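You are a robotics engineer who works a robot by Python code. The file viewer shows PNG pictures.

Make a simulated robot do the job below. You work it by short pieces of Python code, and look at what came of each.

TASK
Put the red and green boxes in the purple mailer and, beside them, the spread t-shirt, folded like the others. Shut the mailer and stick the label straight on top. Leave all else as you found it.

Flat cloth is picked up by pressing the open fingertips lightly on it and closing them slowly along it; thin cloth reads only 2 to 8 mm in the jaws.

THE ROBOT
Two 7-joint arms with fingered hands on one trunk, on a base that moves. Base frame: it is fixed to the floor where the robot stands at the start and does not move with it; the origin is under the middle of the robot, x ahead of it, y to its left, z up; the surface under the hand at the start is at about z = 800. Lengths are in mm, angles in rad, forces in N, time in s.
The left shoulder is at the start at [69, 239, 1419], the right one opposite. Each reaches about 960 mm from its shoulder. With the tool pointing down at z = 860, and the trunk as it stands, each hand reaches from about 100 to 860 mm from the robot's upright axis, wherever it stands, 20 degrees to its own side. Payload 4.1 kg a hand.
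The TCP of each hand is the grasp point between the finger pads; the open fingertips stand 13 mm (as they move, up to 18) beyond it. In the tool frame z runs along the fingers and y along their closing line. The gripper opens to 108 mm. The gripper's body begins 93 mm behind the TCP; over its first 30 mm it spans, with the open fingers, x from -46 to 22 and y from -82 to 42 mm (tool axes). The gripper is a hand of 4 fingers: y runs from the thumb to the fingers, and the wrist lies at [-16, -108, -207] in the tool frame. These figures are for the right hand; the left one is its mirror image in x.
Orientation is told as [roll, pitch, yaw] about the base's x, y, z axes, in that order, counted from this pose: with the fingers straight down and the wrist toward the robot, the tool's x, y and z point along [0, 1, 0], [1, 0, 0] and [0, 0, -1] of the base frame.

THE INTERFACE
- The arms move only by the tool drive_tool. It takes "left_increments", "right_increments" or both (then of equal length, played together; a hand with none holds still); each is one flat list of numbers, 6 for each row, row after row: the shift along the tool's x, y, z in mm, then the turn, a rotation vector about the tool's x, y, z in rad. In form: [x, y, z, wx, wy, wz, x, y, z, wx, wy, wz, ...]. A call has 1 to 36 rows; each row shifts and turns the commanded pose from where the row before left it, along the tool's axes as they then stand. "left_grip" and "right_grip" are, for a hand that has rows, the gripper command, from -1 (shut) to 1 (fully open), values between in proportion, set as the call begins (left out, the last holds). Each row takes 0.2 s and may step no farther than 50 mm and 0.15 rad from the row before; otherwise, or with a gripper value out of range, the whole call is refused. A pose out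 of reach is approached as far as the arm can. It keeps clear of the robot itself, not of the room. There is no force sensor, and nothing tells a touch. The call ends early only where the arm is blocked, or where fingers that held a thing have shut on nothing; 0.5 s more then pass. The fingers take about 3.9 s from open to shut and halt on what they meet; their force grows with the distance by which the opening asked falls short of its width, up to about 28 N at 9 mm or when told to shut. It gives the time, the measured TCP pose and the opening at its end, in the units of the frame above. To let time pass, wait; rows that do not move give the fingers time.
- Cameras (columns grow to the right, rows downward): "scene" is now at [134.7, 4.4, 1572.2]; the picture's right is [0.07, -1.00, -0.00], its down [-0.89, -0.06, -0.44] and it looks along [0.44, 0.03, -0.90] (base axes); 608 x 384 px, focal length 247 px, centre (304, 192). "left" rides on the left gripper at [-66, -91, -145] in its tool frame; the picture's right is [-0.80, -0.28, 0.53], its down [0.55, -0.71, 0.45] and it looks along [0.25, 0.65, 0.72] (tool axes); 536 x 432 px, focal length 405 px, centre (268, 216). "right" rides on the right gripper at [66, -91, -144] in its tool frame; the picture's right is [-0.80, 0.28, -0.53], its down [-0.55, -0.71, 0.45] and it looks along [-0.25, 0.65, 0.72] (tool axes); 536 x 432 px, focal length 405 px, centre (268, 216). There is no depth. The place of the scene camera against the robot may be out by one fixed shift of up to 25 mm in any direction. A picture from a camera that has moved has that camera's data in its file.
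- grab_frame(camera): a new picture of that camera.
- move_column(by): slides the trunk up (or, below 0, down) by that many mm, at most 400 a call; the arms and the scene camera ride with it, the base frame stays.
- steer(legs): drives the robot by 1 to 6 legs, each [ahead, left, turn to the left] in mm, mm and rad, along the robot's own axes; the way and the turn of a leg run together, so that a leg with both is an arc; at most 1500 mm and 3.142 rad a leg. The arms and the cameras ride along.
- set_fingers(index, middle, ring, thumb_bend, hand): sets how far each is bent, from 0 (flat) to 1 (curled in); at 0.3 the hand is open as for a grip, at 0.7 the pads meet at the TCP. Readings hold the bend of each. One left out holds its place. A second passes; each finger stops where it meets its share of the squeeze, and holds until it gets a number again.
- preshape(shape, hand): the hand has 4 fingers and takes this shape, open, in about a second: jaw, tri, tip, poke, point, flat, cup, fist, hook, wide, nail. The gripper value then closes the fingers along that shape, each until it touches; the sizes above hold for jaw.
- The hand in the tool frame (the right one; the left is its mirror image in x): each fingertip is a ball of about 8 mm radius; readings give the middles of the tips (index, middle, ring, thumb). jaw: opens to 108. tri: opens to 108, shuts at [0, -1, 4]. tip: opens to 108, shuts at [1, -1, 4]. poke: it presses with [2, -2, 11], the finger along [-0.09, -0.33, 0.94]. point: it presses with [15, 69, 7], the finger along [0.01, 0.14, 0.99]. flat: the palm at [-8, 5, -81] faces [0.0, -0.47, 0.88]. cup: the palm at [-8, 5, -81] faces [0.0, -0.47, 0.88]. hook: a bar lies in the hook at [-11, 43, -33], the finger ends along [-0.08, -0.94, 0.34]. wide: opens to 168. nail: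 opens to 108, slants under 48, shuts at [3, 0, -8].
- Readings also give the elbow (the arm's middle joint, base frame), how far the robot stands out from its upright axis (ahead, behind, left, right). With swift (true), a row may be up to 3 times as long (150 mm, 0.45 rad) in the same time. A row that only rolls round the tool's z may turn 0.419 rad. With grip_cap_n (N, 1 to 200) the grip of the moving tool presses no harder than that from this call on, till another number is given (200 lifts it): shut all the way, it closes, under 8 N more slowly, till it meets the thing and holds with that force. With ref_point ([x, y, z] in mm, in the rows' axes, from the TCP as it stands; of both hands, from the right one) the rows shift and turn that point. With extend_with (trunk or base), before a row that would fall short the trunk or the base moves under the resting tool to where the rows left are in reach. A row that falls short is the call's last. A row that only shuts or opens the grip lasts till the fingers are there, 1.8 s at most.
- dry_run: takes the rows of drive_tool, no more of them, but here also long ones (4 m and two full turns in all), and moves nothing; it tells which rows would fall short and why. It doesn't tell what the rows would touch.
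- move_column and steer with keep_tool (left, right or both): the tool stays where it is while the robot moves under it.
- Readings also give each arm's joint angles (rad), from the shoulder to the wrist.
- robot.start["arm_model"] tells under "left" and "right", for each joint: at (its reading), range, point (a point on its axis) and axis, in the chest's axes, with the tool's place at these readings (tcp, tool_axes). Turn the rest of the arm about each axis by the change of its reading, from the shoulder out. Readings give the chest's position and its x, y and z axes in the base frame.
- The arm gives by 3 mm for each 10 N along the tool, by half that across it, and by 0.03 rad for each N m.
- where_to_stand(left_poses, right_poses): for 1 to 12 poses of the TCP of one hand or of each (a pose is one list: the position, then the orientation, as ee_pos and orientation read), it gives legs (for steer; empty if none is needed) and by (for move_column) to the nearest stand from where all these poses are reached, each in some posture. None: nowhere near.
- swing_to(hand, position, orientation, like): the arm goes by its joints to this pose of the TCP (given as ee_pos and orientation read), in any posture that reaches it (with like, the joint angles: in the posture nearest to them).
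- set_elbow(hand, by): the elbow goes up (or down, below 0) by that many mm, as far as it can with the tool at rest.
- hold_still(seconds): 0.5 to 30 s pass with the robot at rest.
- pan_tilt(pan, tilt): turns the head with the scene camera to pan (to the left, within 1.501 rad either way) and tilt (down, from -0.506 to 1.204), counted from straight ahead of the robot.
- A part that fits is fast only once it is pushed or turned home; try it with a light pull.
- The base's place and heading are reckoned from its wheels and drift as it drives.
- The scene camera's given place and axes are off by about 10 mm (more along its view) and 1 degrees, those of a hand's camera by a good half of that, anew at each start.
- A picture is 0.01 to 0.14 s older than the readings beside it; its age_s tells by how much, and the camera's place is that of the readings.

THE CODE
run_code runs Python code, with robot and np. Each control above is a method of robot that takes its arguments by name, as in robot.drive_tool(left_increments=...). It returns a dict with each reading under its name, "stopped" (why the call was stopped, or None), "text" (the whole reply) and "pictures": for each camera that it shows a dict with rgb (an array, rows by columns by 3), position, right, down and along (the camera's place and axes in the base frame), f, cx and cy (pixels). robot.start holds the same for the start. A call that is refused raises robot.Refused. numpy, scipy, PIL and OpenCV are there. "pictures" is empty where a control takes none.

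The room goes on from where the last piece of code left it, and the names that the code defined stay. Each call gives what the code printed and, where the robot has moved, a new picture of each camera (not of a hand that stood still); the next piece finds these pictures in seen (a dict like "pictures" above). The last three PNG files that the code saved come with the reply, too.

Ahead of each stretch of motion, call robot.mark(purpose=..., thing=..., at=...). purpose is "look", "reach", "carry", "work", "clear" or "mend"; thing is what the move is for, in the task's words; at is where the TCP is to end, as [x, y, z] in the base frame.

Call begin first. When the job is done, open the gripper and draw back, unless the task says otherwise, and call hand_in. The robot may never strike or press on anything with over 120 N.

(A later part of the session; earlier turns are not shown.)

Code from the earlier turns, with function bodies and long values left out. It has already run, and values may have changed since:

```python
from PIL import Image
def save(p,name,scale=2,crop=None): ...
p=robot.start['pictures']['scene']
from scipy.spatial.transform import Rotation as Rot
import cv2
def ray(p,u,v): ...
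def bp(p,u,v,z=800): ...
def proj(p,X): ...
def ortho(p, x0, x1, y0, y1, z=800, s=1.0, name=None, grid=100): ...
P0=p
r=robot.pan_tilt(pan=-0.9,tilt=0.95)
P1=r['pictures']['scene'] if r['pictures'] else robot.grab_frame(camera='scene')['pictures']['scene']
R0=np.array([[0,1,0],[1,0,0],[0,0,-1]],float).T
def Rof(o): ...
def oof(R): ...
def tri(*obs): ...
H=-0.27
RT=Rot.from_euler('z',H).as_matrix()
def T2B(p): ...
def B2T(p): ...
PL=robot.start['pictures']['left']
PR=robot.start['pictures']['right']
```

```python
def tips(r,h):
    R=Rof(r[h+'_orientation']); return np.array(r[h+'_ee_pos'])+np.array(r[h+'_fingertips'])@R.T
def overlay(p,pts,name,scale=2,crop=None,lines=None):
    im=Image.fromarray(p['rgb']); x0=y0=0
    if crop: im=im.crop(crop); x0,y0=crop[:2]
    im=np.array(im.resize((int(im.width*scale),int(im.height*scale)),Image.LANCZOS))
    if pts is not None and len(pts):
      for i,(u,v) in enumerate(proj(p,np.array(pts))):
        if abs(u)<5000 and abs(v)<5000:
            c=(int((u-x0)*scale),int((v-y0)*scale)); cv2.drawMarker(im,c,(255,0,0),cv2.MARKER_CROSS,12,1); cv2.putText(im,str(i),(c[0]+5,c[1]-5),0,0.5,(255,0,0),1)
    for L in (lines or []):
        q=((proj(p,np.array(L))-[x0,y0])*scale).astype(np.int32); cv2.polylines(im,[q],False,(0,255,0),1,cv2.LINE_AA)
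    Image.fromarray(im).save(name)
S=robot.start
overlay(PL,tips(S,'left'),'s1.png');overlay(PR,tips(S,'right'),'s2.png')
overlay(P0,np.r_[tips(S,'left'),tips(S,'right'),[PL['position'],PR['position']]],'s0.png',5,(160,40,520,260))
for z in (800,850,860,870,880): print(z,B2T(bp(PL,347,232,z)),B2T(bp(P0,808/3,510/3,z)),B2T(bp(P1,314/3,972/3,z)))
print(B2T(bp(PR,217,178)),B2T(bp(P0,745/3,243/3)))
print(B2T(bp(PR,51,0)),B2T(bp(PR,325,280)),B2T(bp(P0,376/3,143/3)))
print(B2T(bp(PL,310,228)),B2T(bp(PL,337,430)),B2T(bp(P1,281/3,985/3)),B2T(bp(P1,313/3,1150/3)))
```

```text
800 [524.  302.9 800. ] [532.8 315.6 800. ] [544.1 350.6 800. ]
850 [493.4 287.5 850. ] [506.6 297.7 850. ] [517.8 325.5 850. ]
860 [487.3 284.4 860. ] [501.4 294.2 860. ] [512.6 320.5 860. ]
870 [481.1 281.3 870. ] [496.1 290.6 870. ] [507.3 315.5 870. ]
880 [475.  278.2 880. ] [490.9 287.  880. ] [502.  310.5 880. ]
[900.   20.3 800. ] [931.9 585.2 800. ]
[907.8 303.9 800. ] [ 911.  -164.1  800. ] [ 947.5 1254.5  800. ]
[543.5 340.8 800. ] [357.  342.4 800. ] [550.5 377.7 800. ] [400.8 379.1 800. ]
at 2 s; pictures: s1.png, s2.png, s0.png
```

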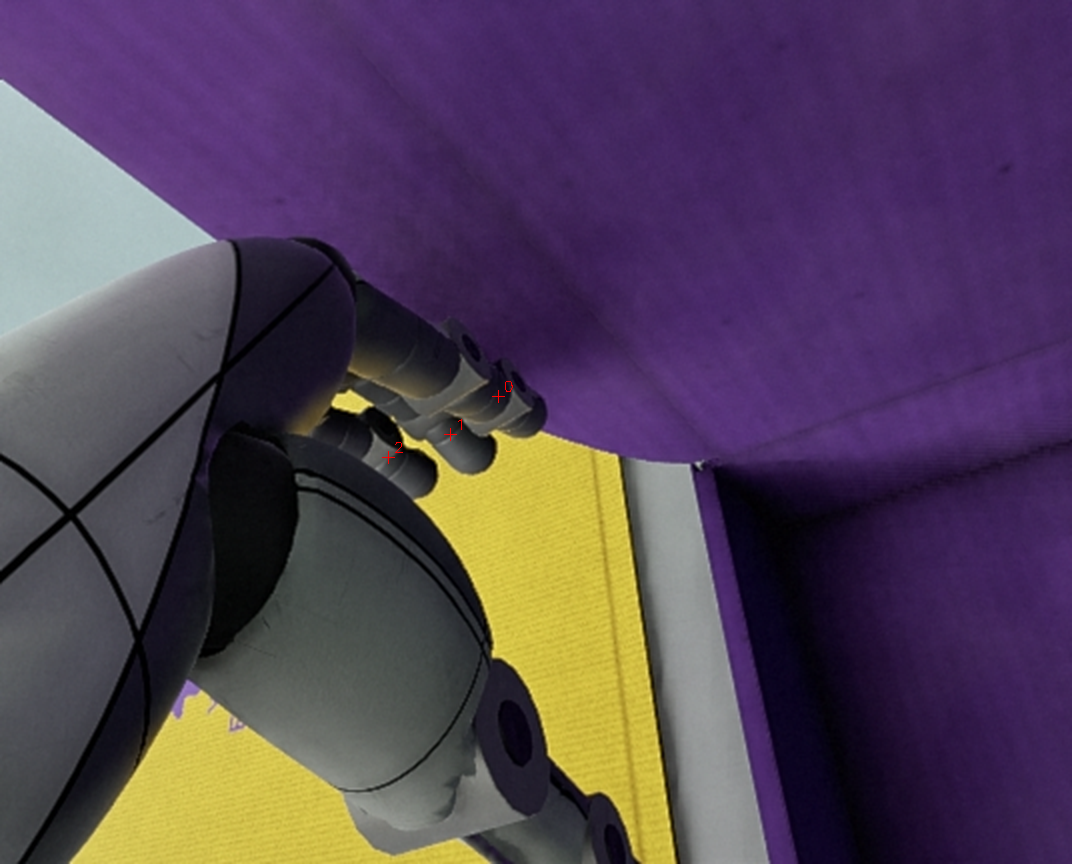

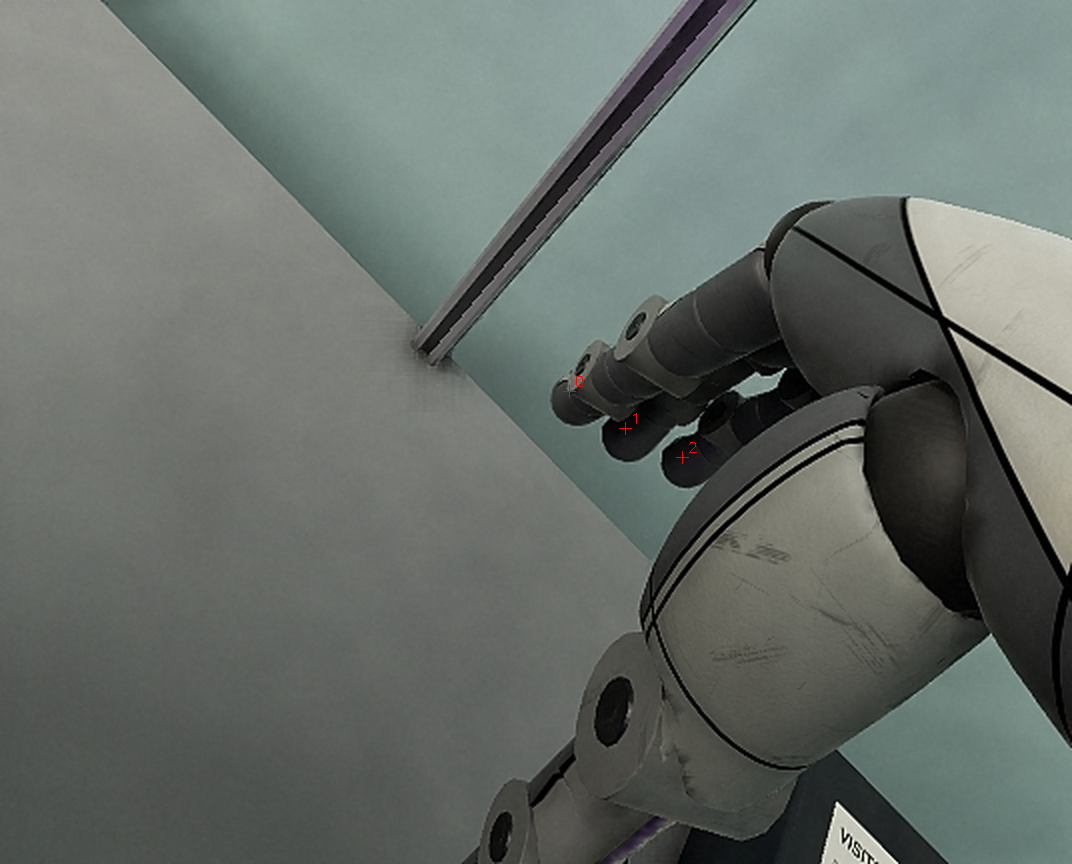

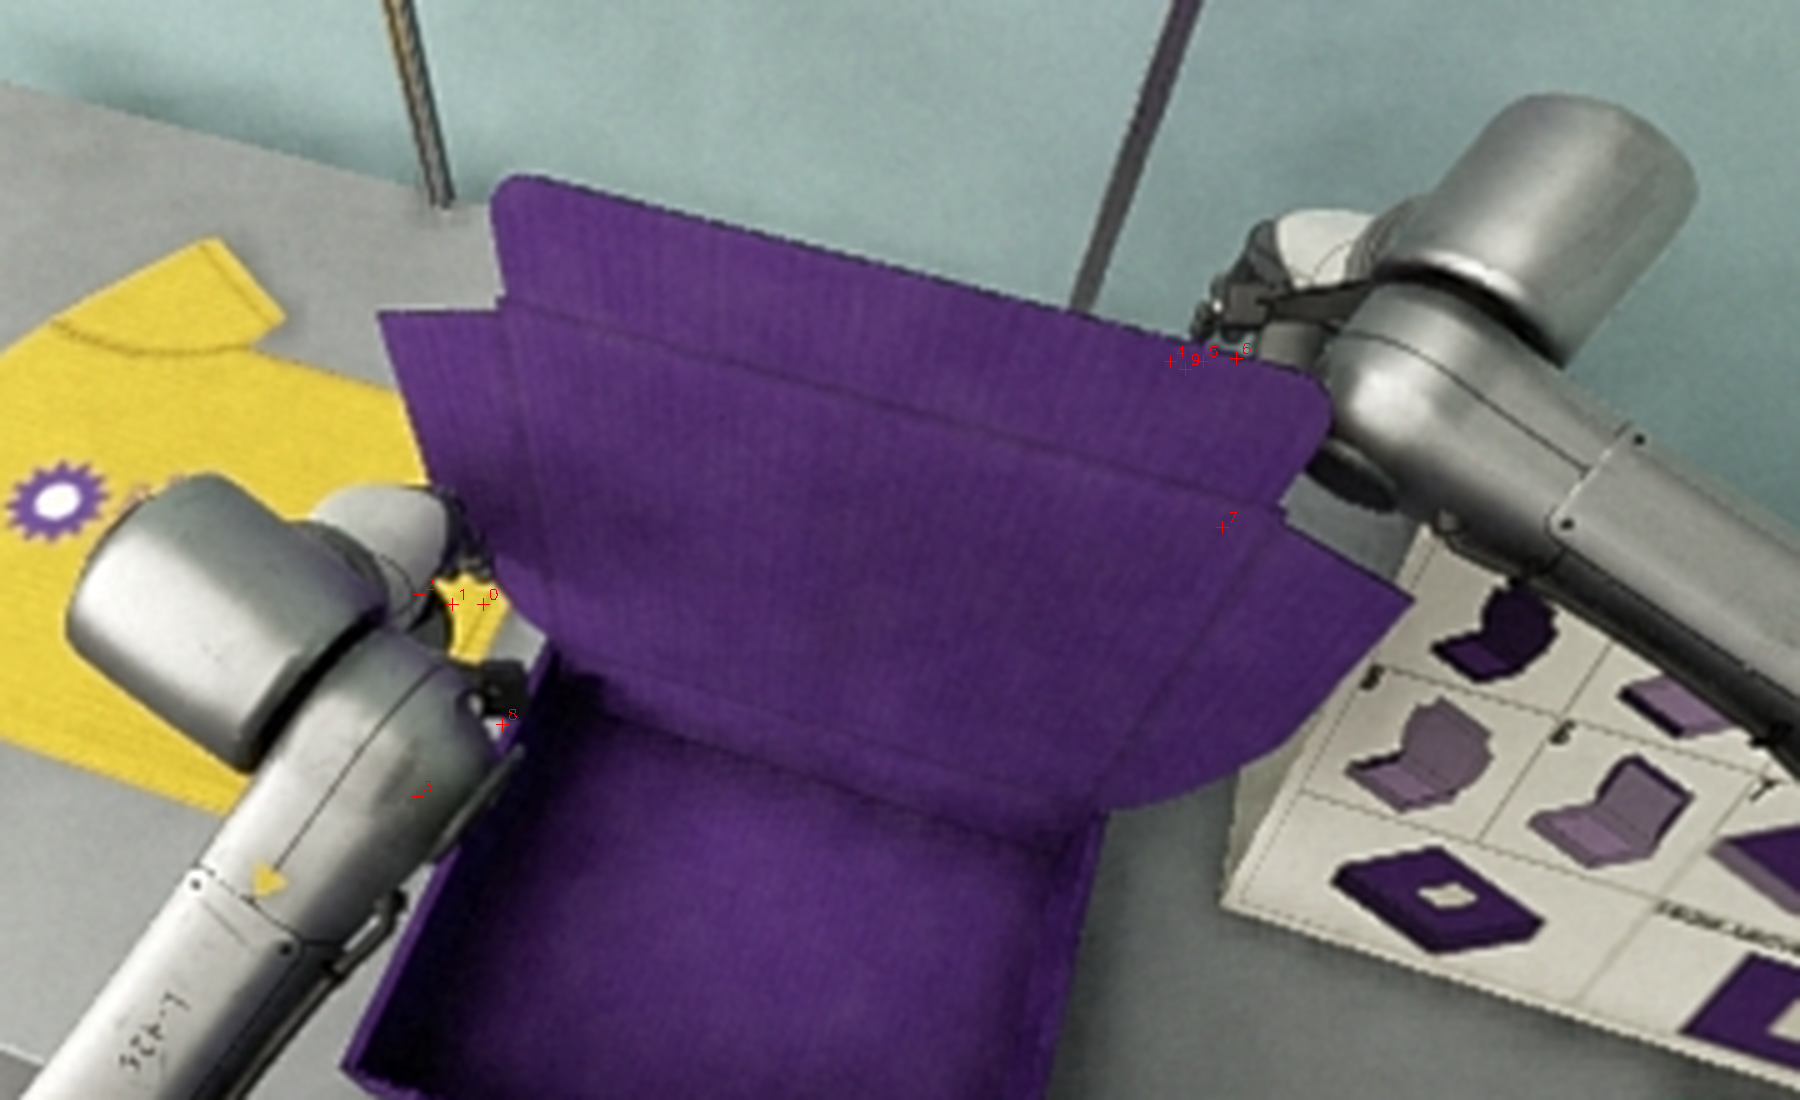

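```python
from scipy.interpolate import PchipInterpolator
from scipy.spatial.transform import Slerp
ST={'r':robot.start}
LOG=[]
def upd(r):
    ST['r']=r; LOG.append(r); return r
upd(r)
def pose(h):
    r=ST['r']; return np.array(r[h+'_ee_pos'],float),Rof(r[h+'_orientation'])
RH=RT
def Rt(yaw=0,pitch=0,roll=0):
    # orientation in table frame
    return RT@Rof([roll,pitch,yaw])
def W(p,yaw=0,pitch=0,roll=0): return (T2B(p),Rt(yaw,pitch,roll))
def dense(start,wps,N=400):
    P=np.array([start[0]]+[w[0] for w in wps]); Rs=Rot.from_matrix(np.array([start[1]]+[w[1] for w in wps]))
    d=np.linalg.norm(np.diff(P,axis=0),axis=1); a=(Rs[:-1].inv()*Rs[1:]).magnitude()*300
    s=np.r_[0,np.cumsum(np.maximum(np.maximum(d,a),1e-3))]
    f=PchipInterpolator(s,P) if len(P)>2 else (lambda t: P[0]+np.outer(t/s[-1],P[1]-P[0]))
    return s,f,Slerp(s,Rs)
def ease(n,e0=2,e1=2):
    w=np.ones(n)
    for i in range(min(e0,n)): w[i]=min(w[i],(i+1)/(e0+1))
    for i in range(min(e1,n)): w[n-1-i]=min(w[n-1-i],(i+1)/(e1+1))
    return np.cumsum(w)/w.sum()
def nrows(start,wps,step=40,e0=2,e1=2):
    s,_,_=dense(start,wps); return max(1,int(np.ceil(s[-1]/step+(e0+e1)/2)))
def sample(start,wps,n,e0=2,e1=2):
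    s,f,sl=dense(start,wps); t=np.clip(ease(n,e0,e1)*s[-1],0,s[-1])
    return list(zip(f(t),sl(t).as_matrix()))
def incs(start,poses):
    p,R=start; out=[]
    for q,Q in poses:
        out+=list(R.T@(q-p))+list(Rot.from_matrix(R.T@Q).as_rotvec()); p,R=q,Q
    return [float(x) for x in out]
CMD={'left':None,'right':None}
def cur(h):
    return pose(h)
def status(r=None,hs=('left','right')):
    r=r or ST['r']
    print('t',r.get('clock'),'stopped',r.get('stopped'),'base',r.get('robot x, y, heading'),'chest z',r['chest position'][2])
    for h in hs:
        R=Rof(r[h+'_orientation'])
        print(h,'T',B2T(r[h+'_ee_pos']),'rpy',np.round(oof(RT.T@R),3).tolist(),'w',r[h+'_gripper_width'],'elb',B2T(r[h+'_elbow']),'q',r[h+'_joint angles'])
def play(L=None,R=None,dry=False,**kw):
    # L,R: lists of poses (one per row)
    n=max(len(L or []),len(R or []))
    st={'left':cur('left'),'right':cur('right')}
    seqs={}
    for h,s in (('left',L),('right',R)):
        if s: seqs[h]=list(s)+[s[-1]]*(n-len(s))
    allinc={h:incs(st[h],s) for h,s in seqs.items()}
    if dry:
        k=int(np.ceil(n/36))
        a={h+'_increments':incs(st[h],s[k-1::k] if n%k==0 else s[k-1::k]+[s[-1]]) for h,s in seqs.items()}
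        r=robot.dry_run(**a); print(r['text']); return r
    for i in range(0,n,36):
        a={h+'_increments':v[6*i:6*(i+36)] for h,v in allinc.items()}
        r=upd(robot.drive_tool(**a,**kw))
        if r['stopped']: print('STOPPED',r['stopped']); break
    for h,s in seqs.items(): CMD[h]=s[-1]
    return r
def go(L=None,R=None,step=40,e0=2,e1=2,dry=False,n=None,**kw):
    n=n or max(nrows(cur(h),w,step,e0,e1) for h,w in (('left',L),('right',R)) if w)
    return play(sample(cur('left'),L,n,e0,e1) if L else None,sample(cur('right'),R,n,e0,e1) if R else None,dry=dry,**kw)
Lw=[W([330,360,1010],0.27),W([300,520,1080],0.45)]
Rw=[W([680,-90,1130],0.27),W([640,-200,1230],0.2,-0.2),W([480,-380,1220],0.1,-0.1)]
rr=go(Lw,Rw,dry=True); print(rr.keys())
```

```text
every row is in reach
left fingertips at the last pose, as now bent (base frame): [[488.0, 424.0, 1076.0], [485.0, 442.0, 1076.0], [483.0, 460.0, 1080.0], [365.0, 417.0, 1078.0]]
right fingertips at the last pose, as now bent (base frame): [[421.0, -495.0, 1223.0], [419.0, -514.0, 1223.0], [416.0, -532.0, 1227.0], [299.0, -490.0, 1212.0]]
dict_keys(['stopped', 'text', 'every row is in reach', 'left fingertips at the last pose, as now bent (base frame)', 'right fingertips at the last pose, as now bent (base frame)', 'pictures'])
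at 2 s; pictures: scene
```

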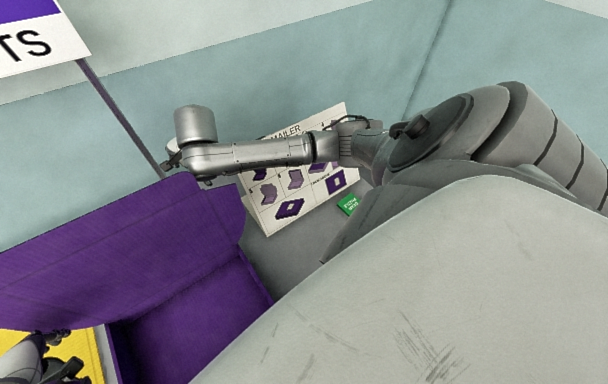

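```python
robot.mark(purpose="reach",thing="red and green boxes",at=Rw[-1][0].tolist())
r=go(Lw,Rw,step=45); status()
A1=r['pictures']
if not r['stopped']:
    r=upd(robot.steer(legs=[[-120,70,-0.267]])); status()
    A2=r['pictures']
    r=upd(robot.pan_tilt(pan=-0.1,tilt=1.0))
    P2=r['pictures']['scene']
    save(P2,'s0.png',3)
    print(A1.keys(),A2.keys())
    save(A1['left'],'s1.png',2);save(A1['right'],'s2.png',2)
```

```text
t 6.4 stopped None base [-2.8, -2.4, -0.003] chest z 1419.2
left T [ 299.   520.4 1080.4] rpy [-0.004, -0.002, 0.45] w 107.6 elb [-100.3  459.9 1116. ] q [-0.197, 0.642, 0.082, 2.454, 0.421, -1.567, 0.539]
right T [ 478.1 -380.  1221.1] rpy [-0.002, -0.106, 0.101] w 108.0 elb [ 135.4 -515.6 1653. ] q [0.602, 2.381, -1.518, 2.454, -0.356, -0.288, 2.255]
t 8.3 stopped None base [-110.2, 87.9, -0.268] chest z 1419.2
left T [ 296.   476.4 1079.7] rpy [-0.003, -0.003, 0.183] w 107.6 elb [-105.3  522.9 1115. ] q [-0.197, 0.642, 0.08, 2.454, 0.419, -1.566, 0.539]
right T [ 232.4 -439.1 1221.6] rpy [-0.002, -0.101, -0.165] w 108.0 elb [-131.6 -480.5 1654. ] q [0.592, 2.381, -1.506, 2.452, -0.344, -0.284, 2.25]
Traceback (most recent call last):
  File "code7", line 9, in <module>
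    P2=r['pictures']['scene']
       ~~~~~~~~~~~~~^^^^^^^^^
KeyError: 'scene'
at 10 s; pictures: scene, right, left
```

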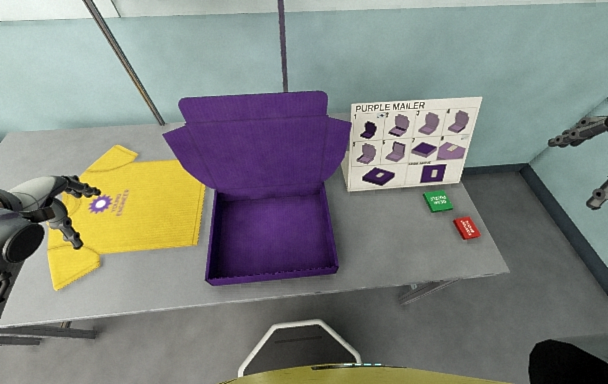

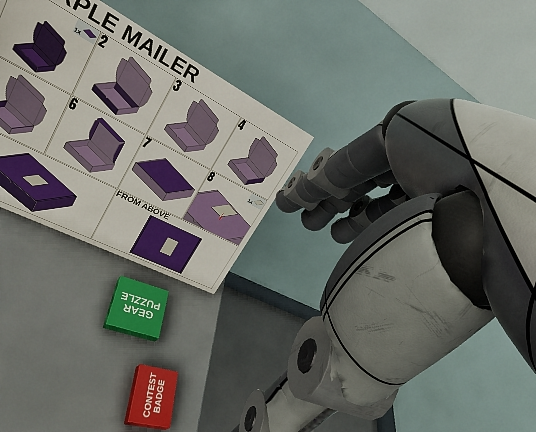

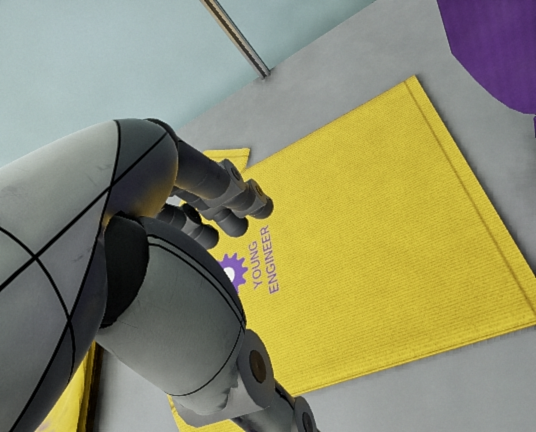

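```python
print(A1.keys(),A2.keys(),seen.keys())
P2=seen['scene'];PR2=seen['right'];PL2=seen['left']
for z in (0,400,600,800,850,900): print(z,B2T(bp(PR,418,402,z)),B2T(bp(PR,418,377,z)))
save(P2,'s0.png',3)
save(PR2,'s1.png',4,(0,0,330,300))
save(PR,'s2.png',6,(340,350,480,432))
```

```text
dict_keys([]) dict_keys([]) dict_keys(['scene', 'right', 'left'])
0 [ 1570.8 -1069.7     0. ] [ 1665.4 -1037.5     0. ]
400 [1225.5 -709.6  400. ] [1287.6 -688.4  400. ]
600 [1052.8 -529.6  600. ] [1098.7 -513.9  600. ]
800 [ 880.2 -349.5  800. ] [ 909.8 -339.4  800. ]
850 [ 837.  -304.5  850. ] [ 862.5 -295.8  850. ]
900 [ 793.9 -259.5  900. ] [ 815.3 -252.2  900. ]
at 10 s; pictures: s0.png, s1.png, s2.png
```

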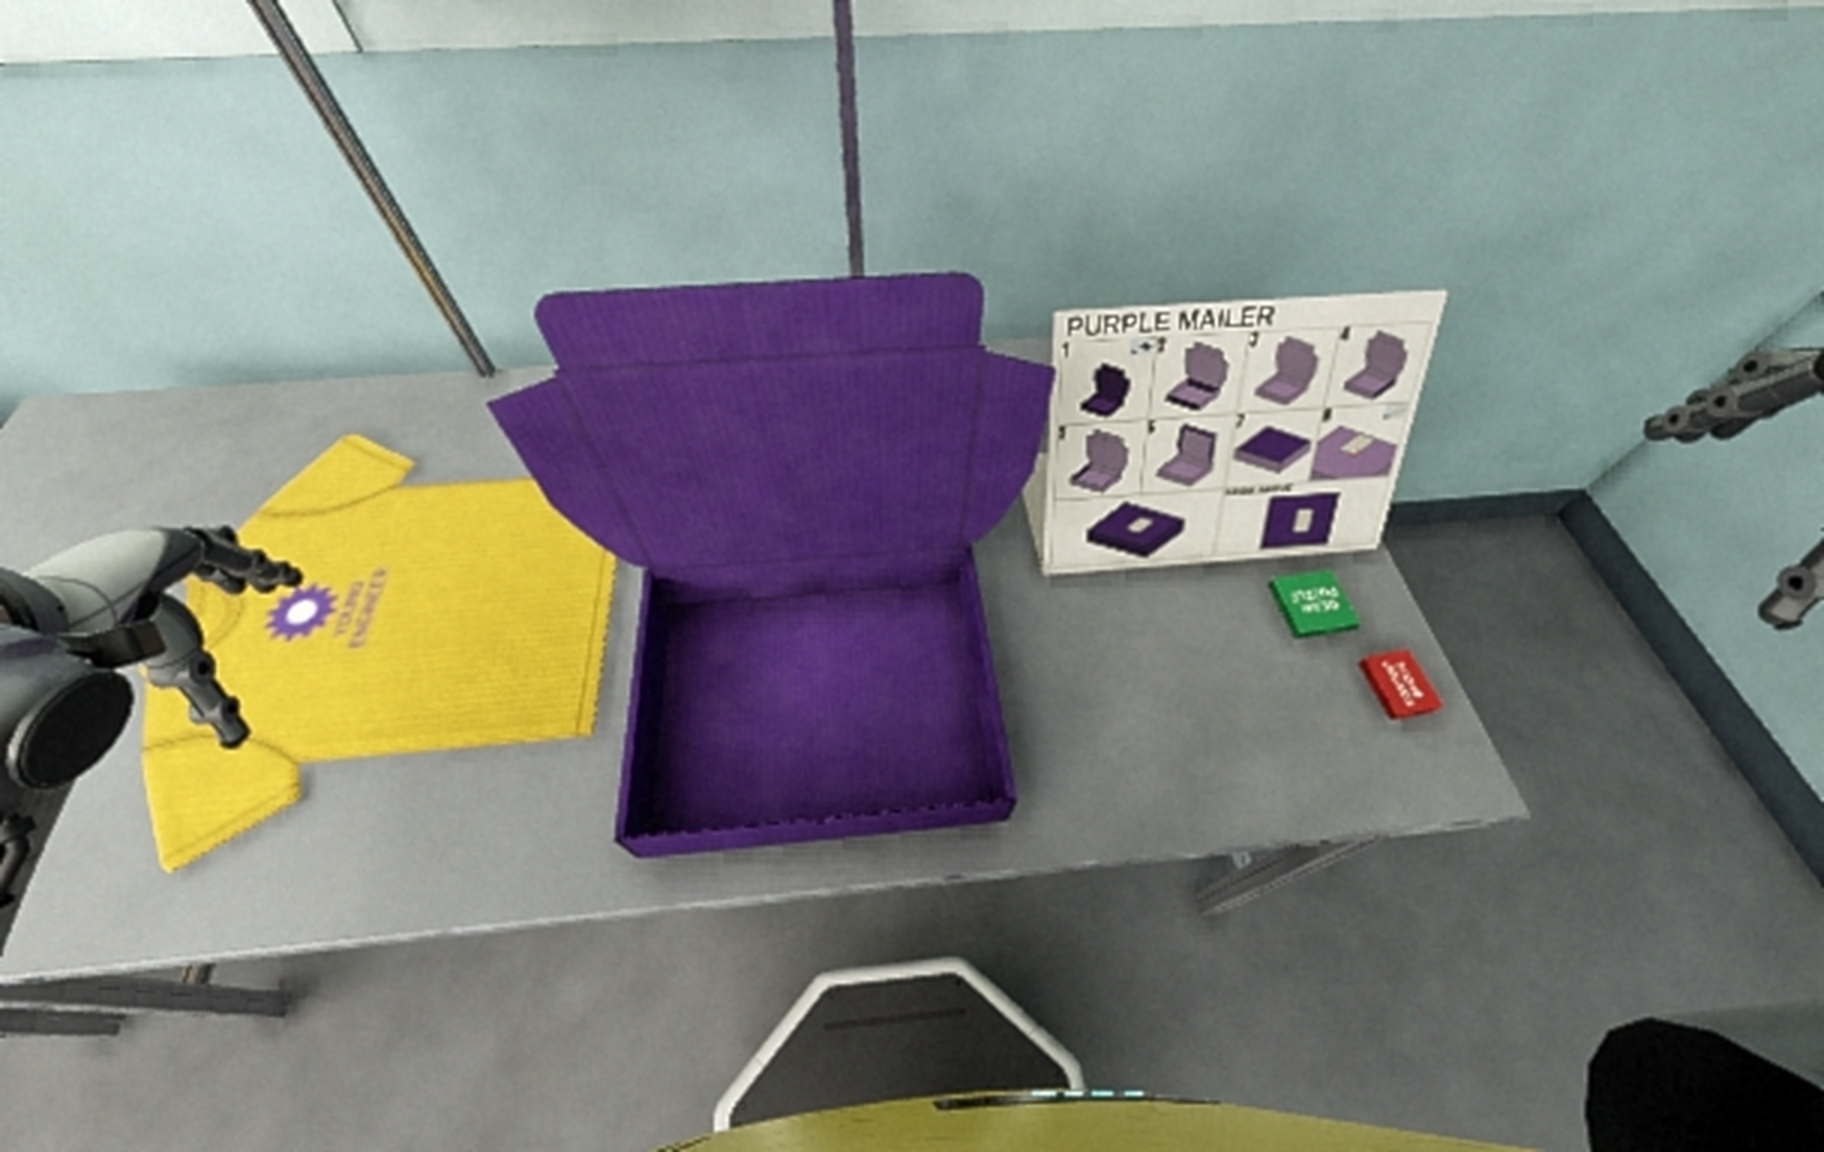

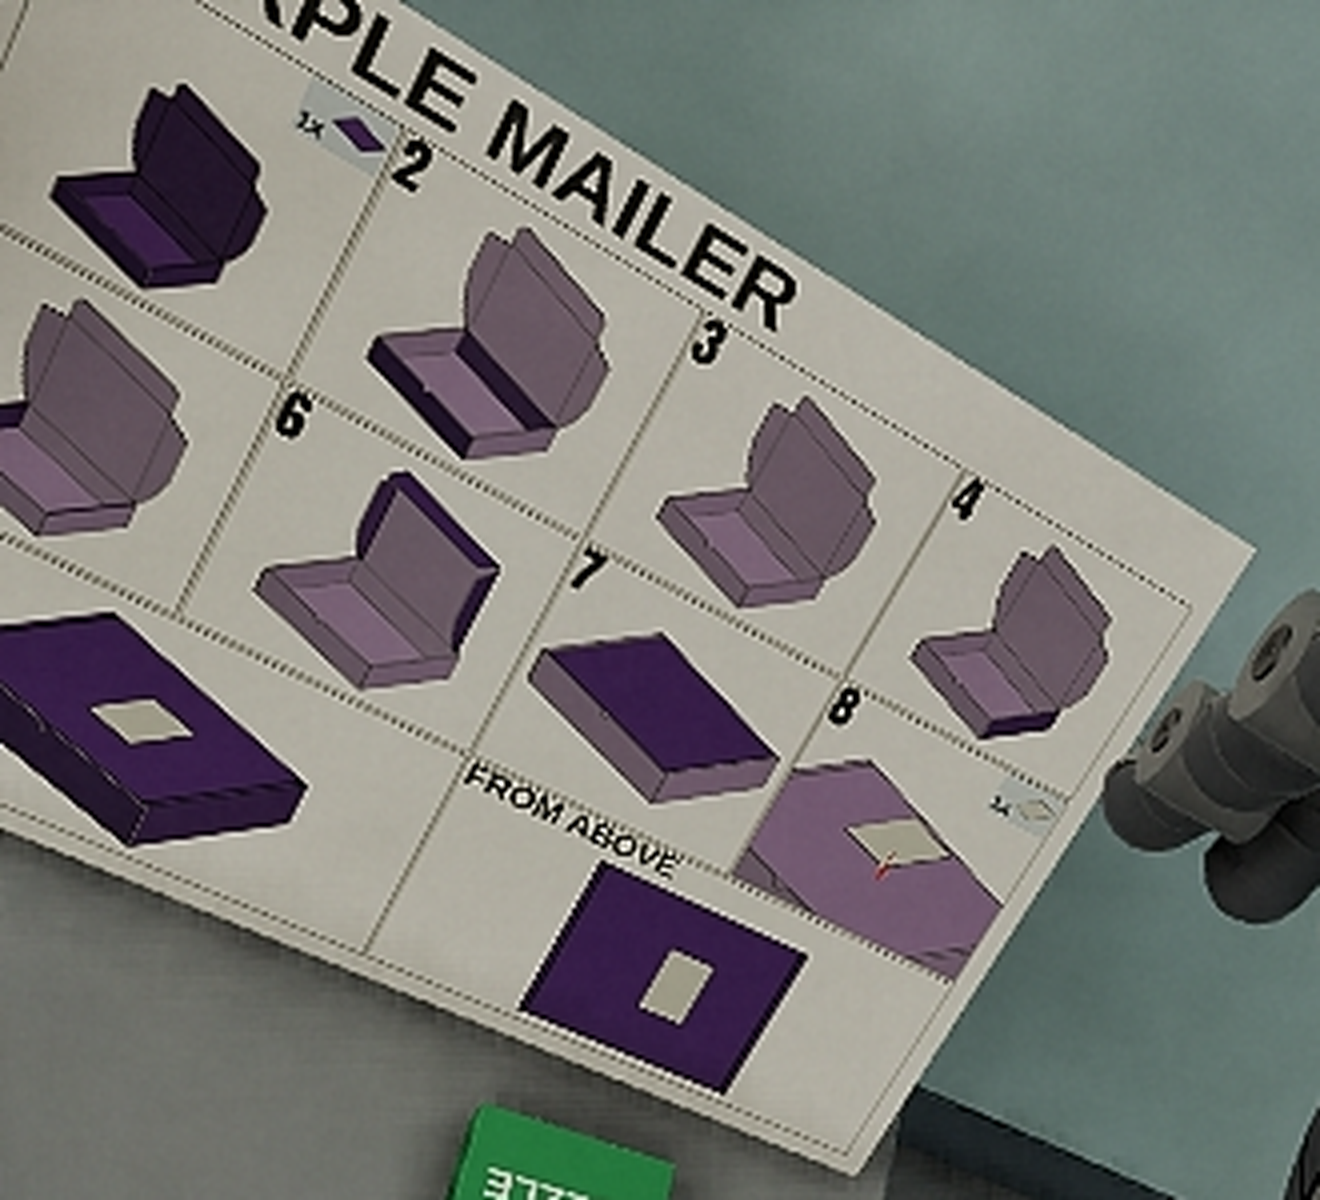

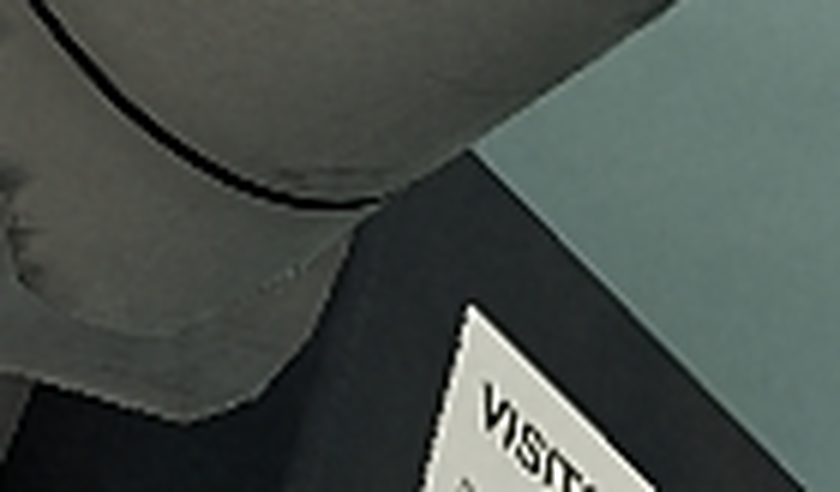

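```python
save(PR2,'s0.png',3)
save(PL2,'s1.png',3)
save(P2,'s2.png',5,(180,80,520,300))
print(ST['r']['left_fingertips'],ST['r']['right_fingertips'])
```

```text
[[-8.5, 60.9, 3.7], [9.6, 61.0, 5.2], [27.5, 62.8, 0.1], [6.7, -61.2, 1.7]] [[9.5, 60.8, 3.7], [-10.3, 62.4, 4.2], [-28.0, 62.5, 0.4], [-6.9, -61.1, 2.3]]
at 10 s; pictures: s0.png, s1.png, s2.png
```

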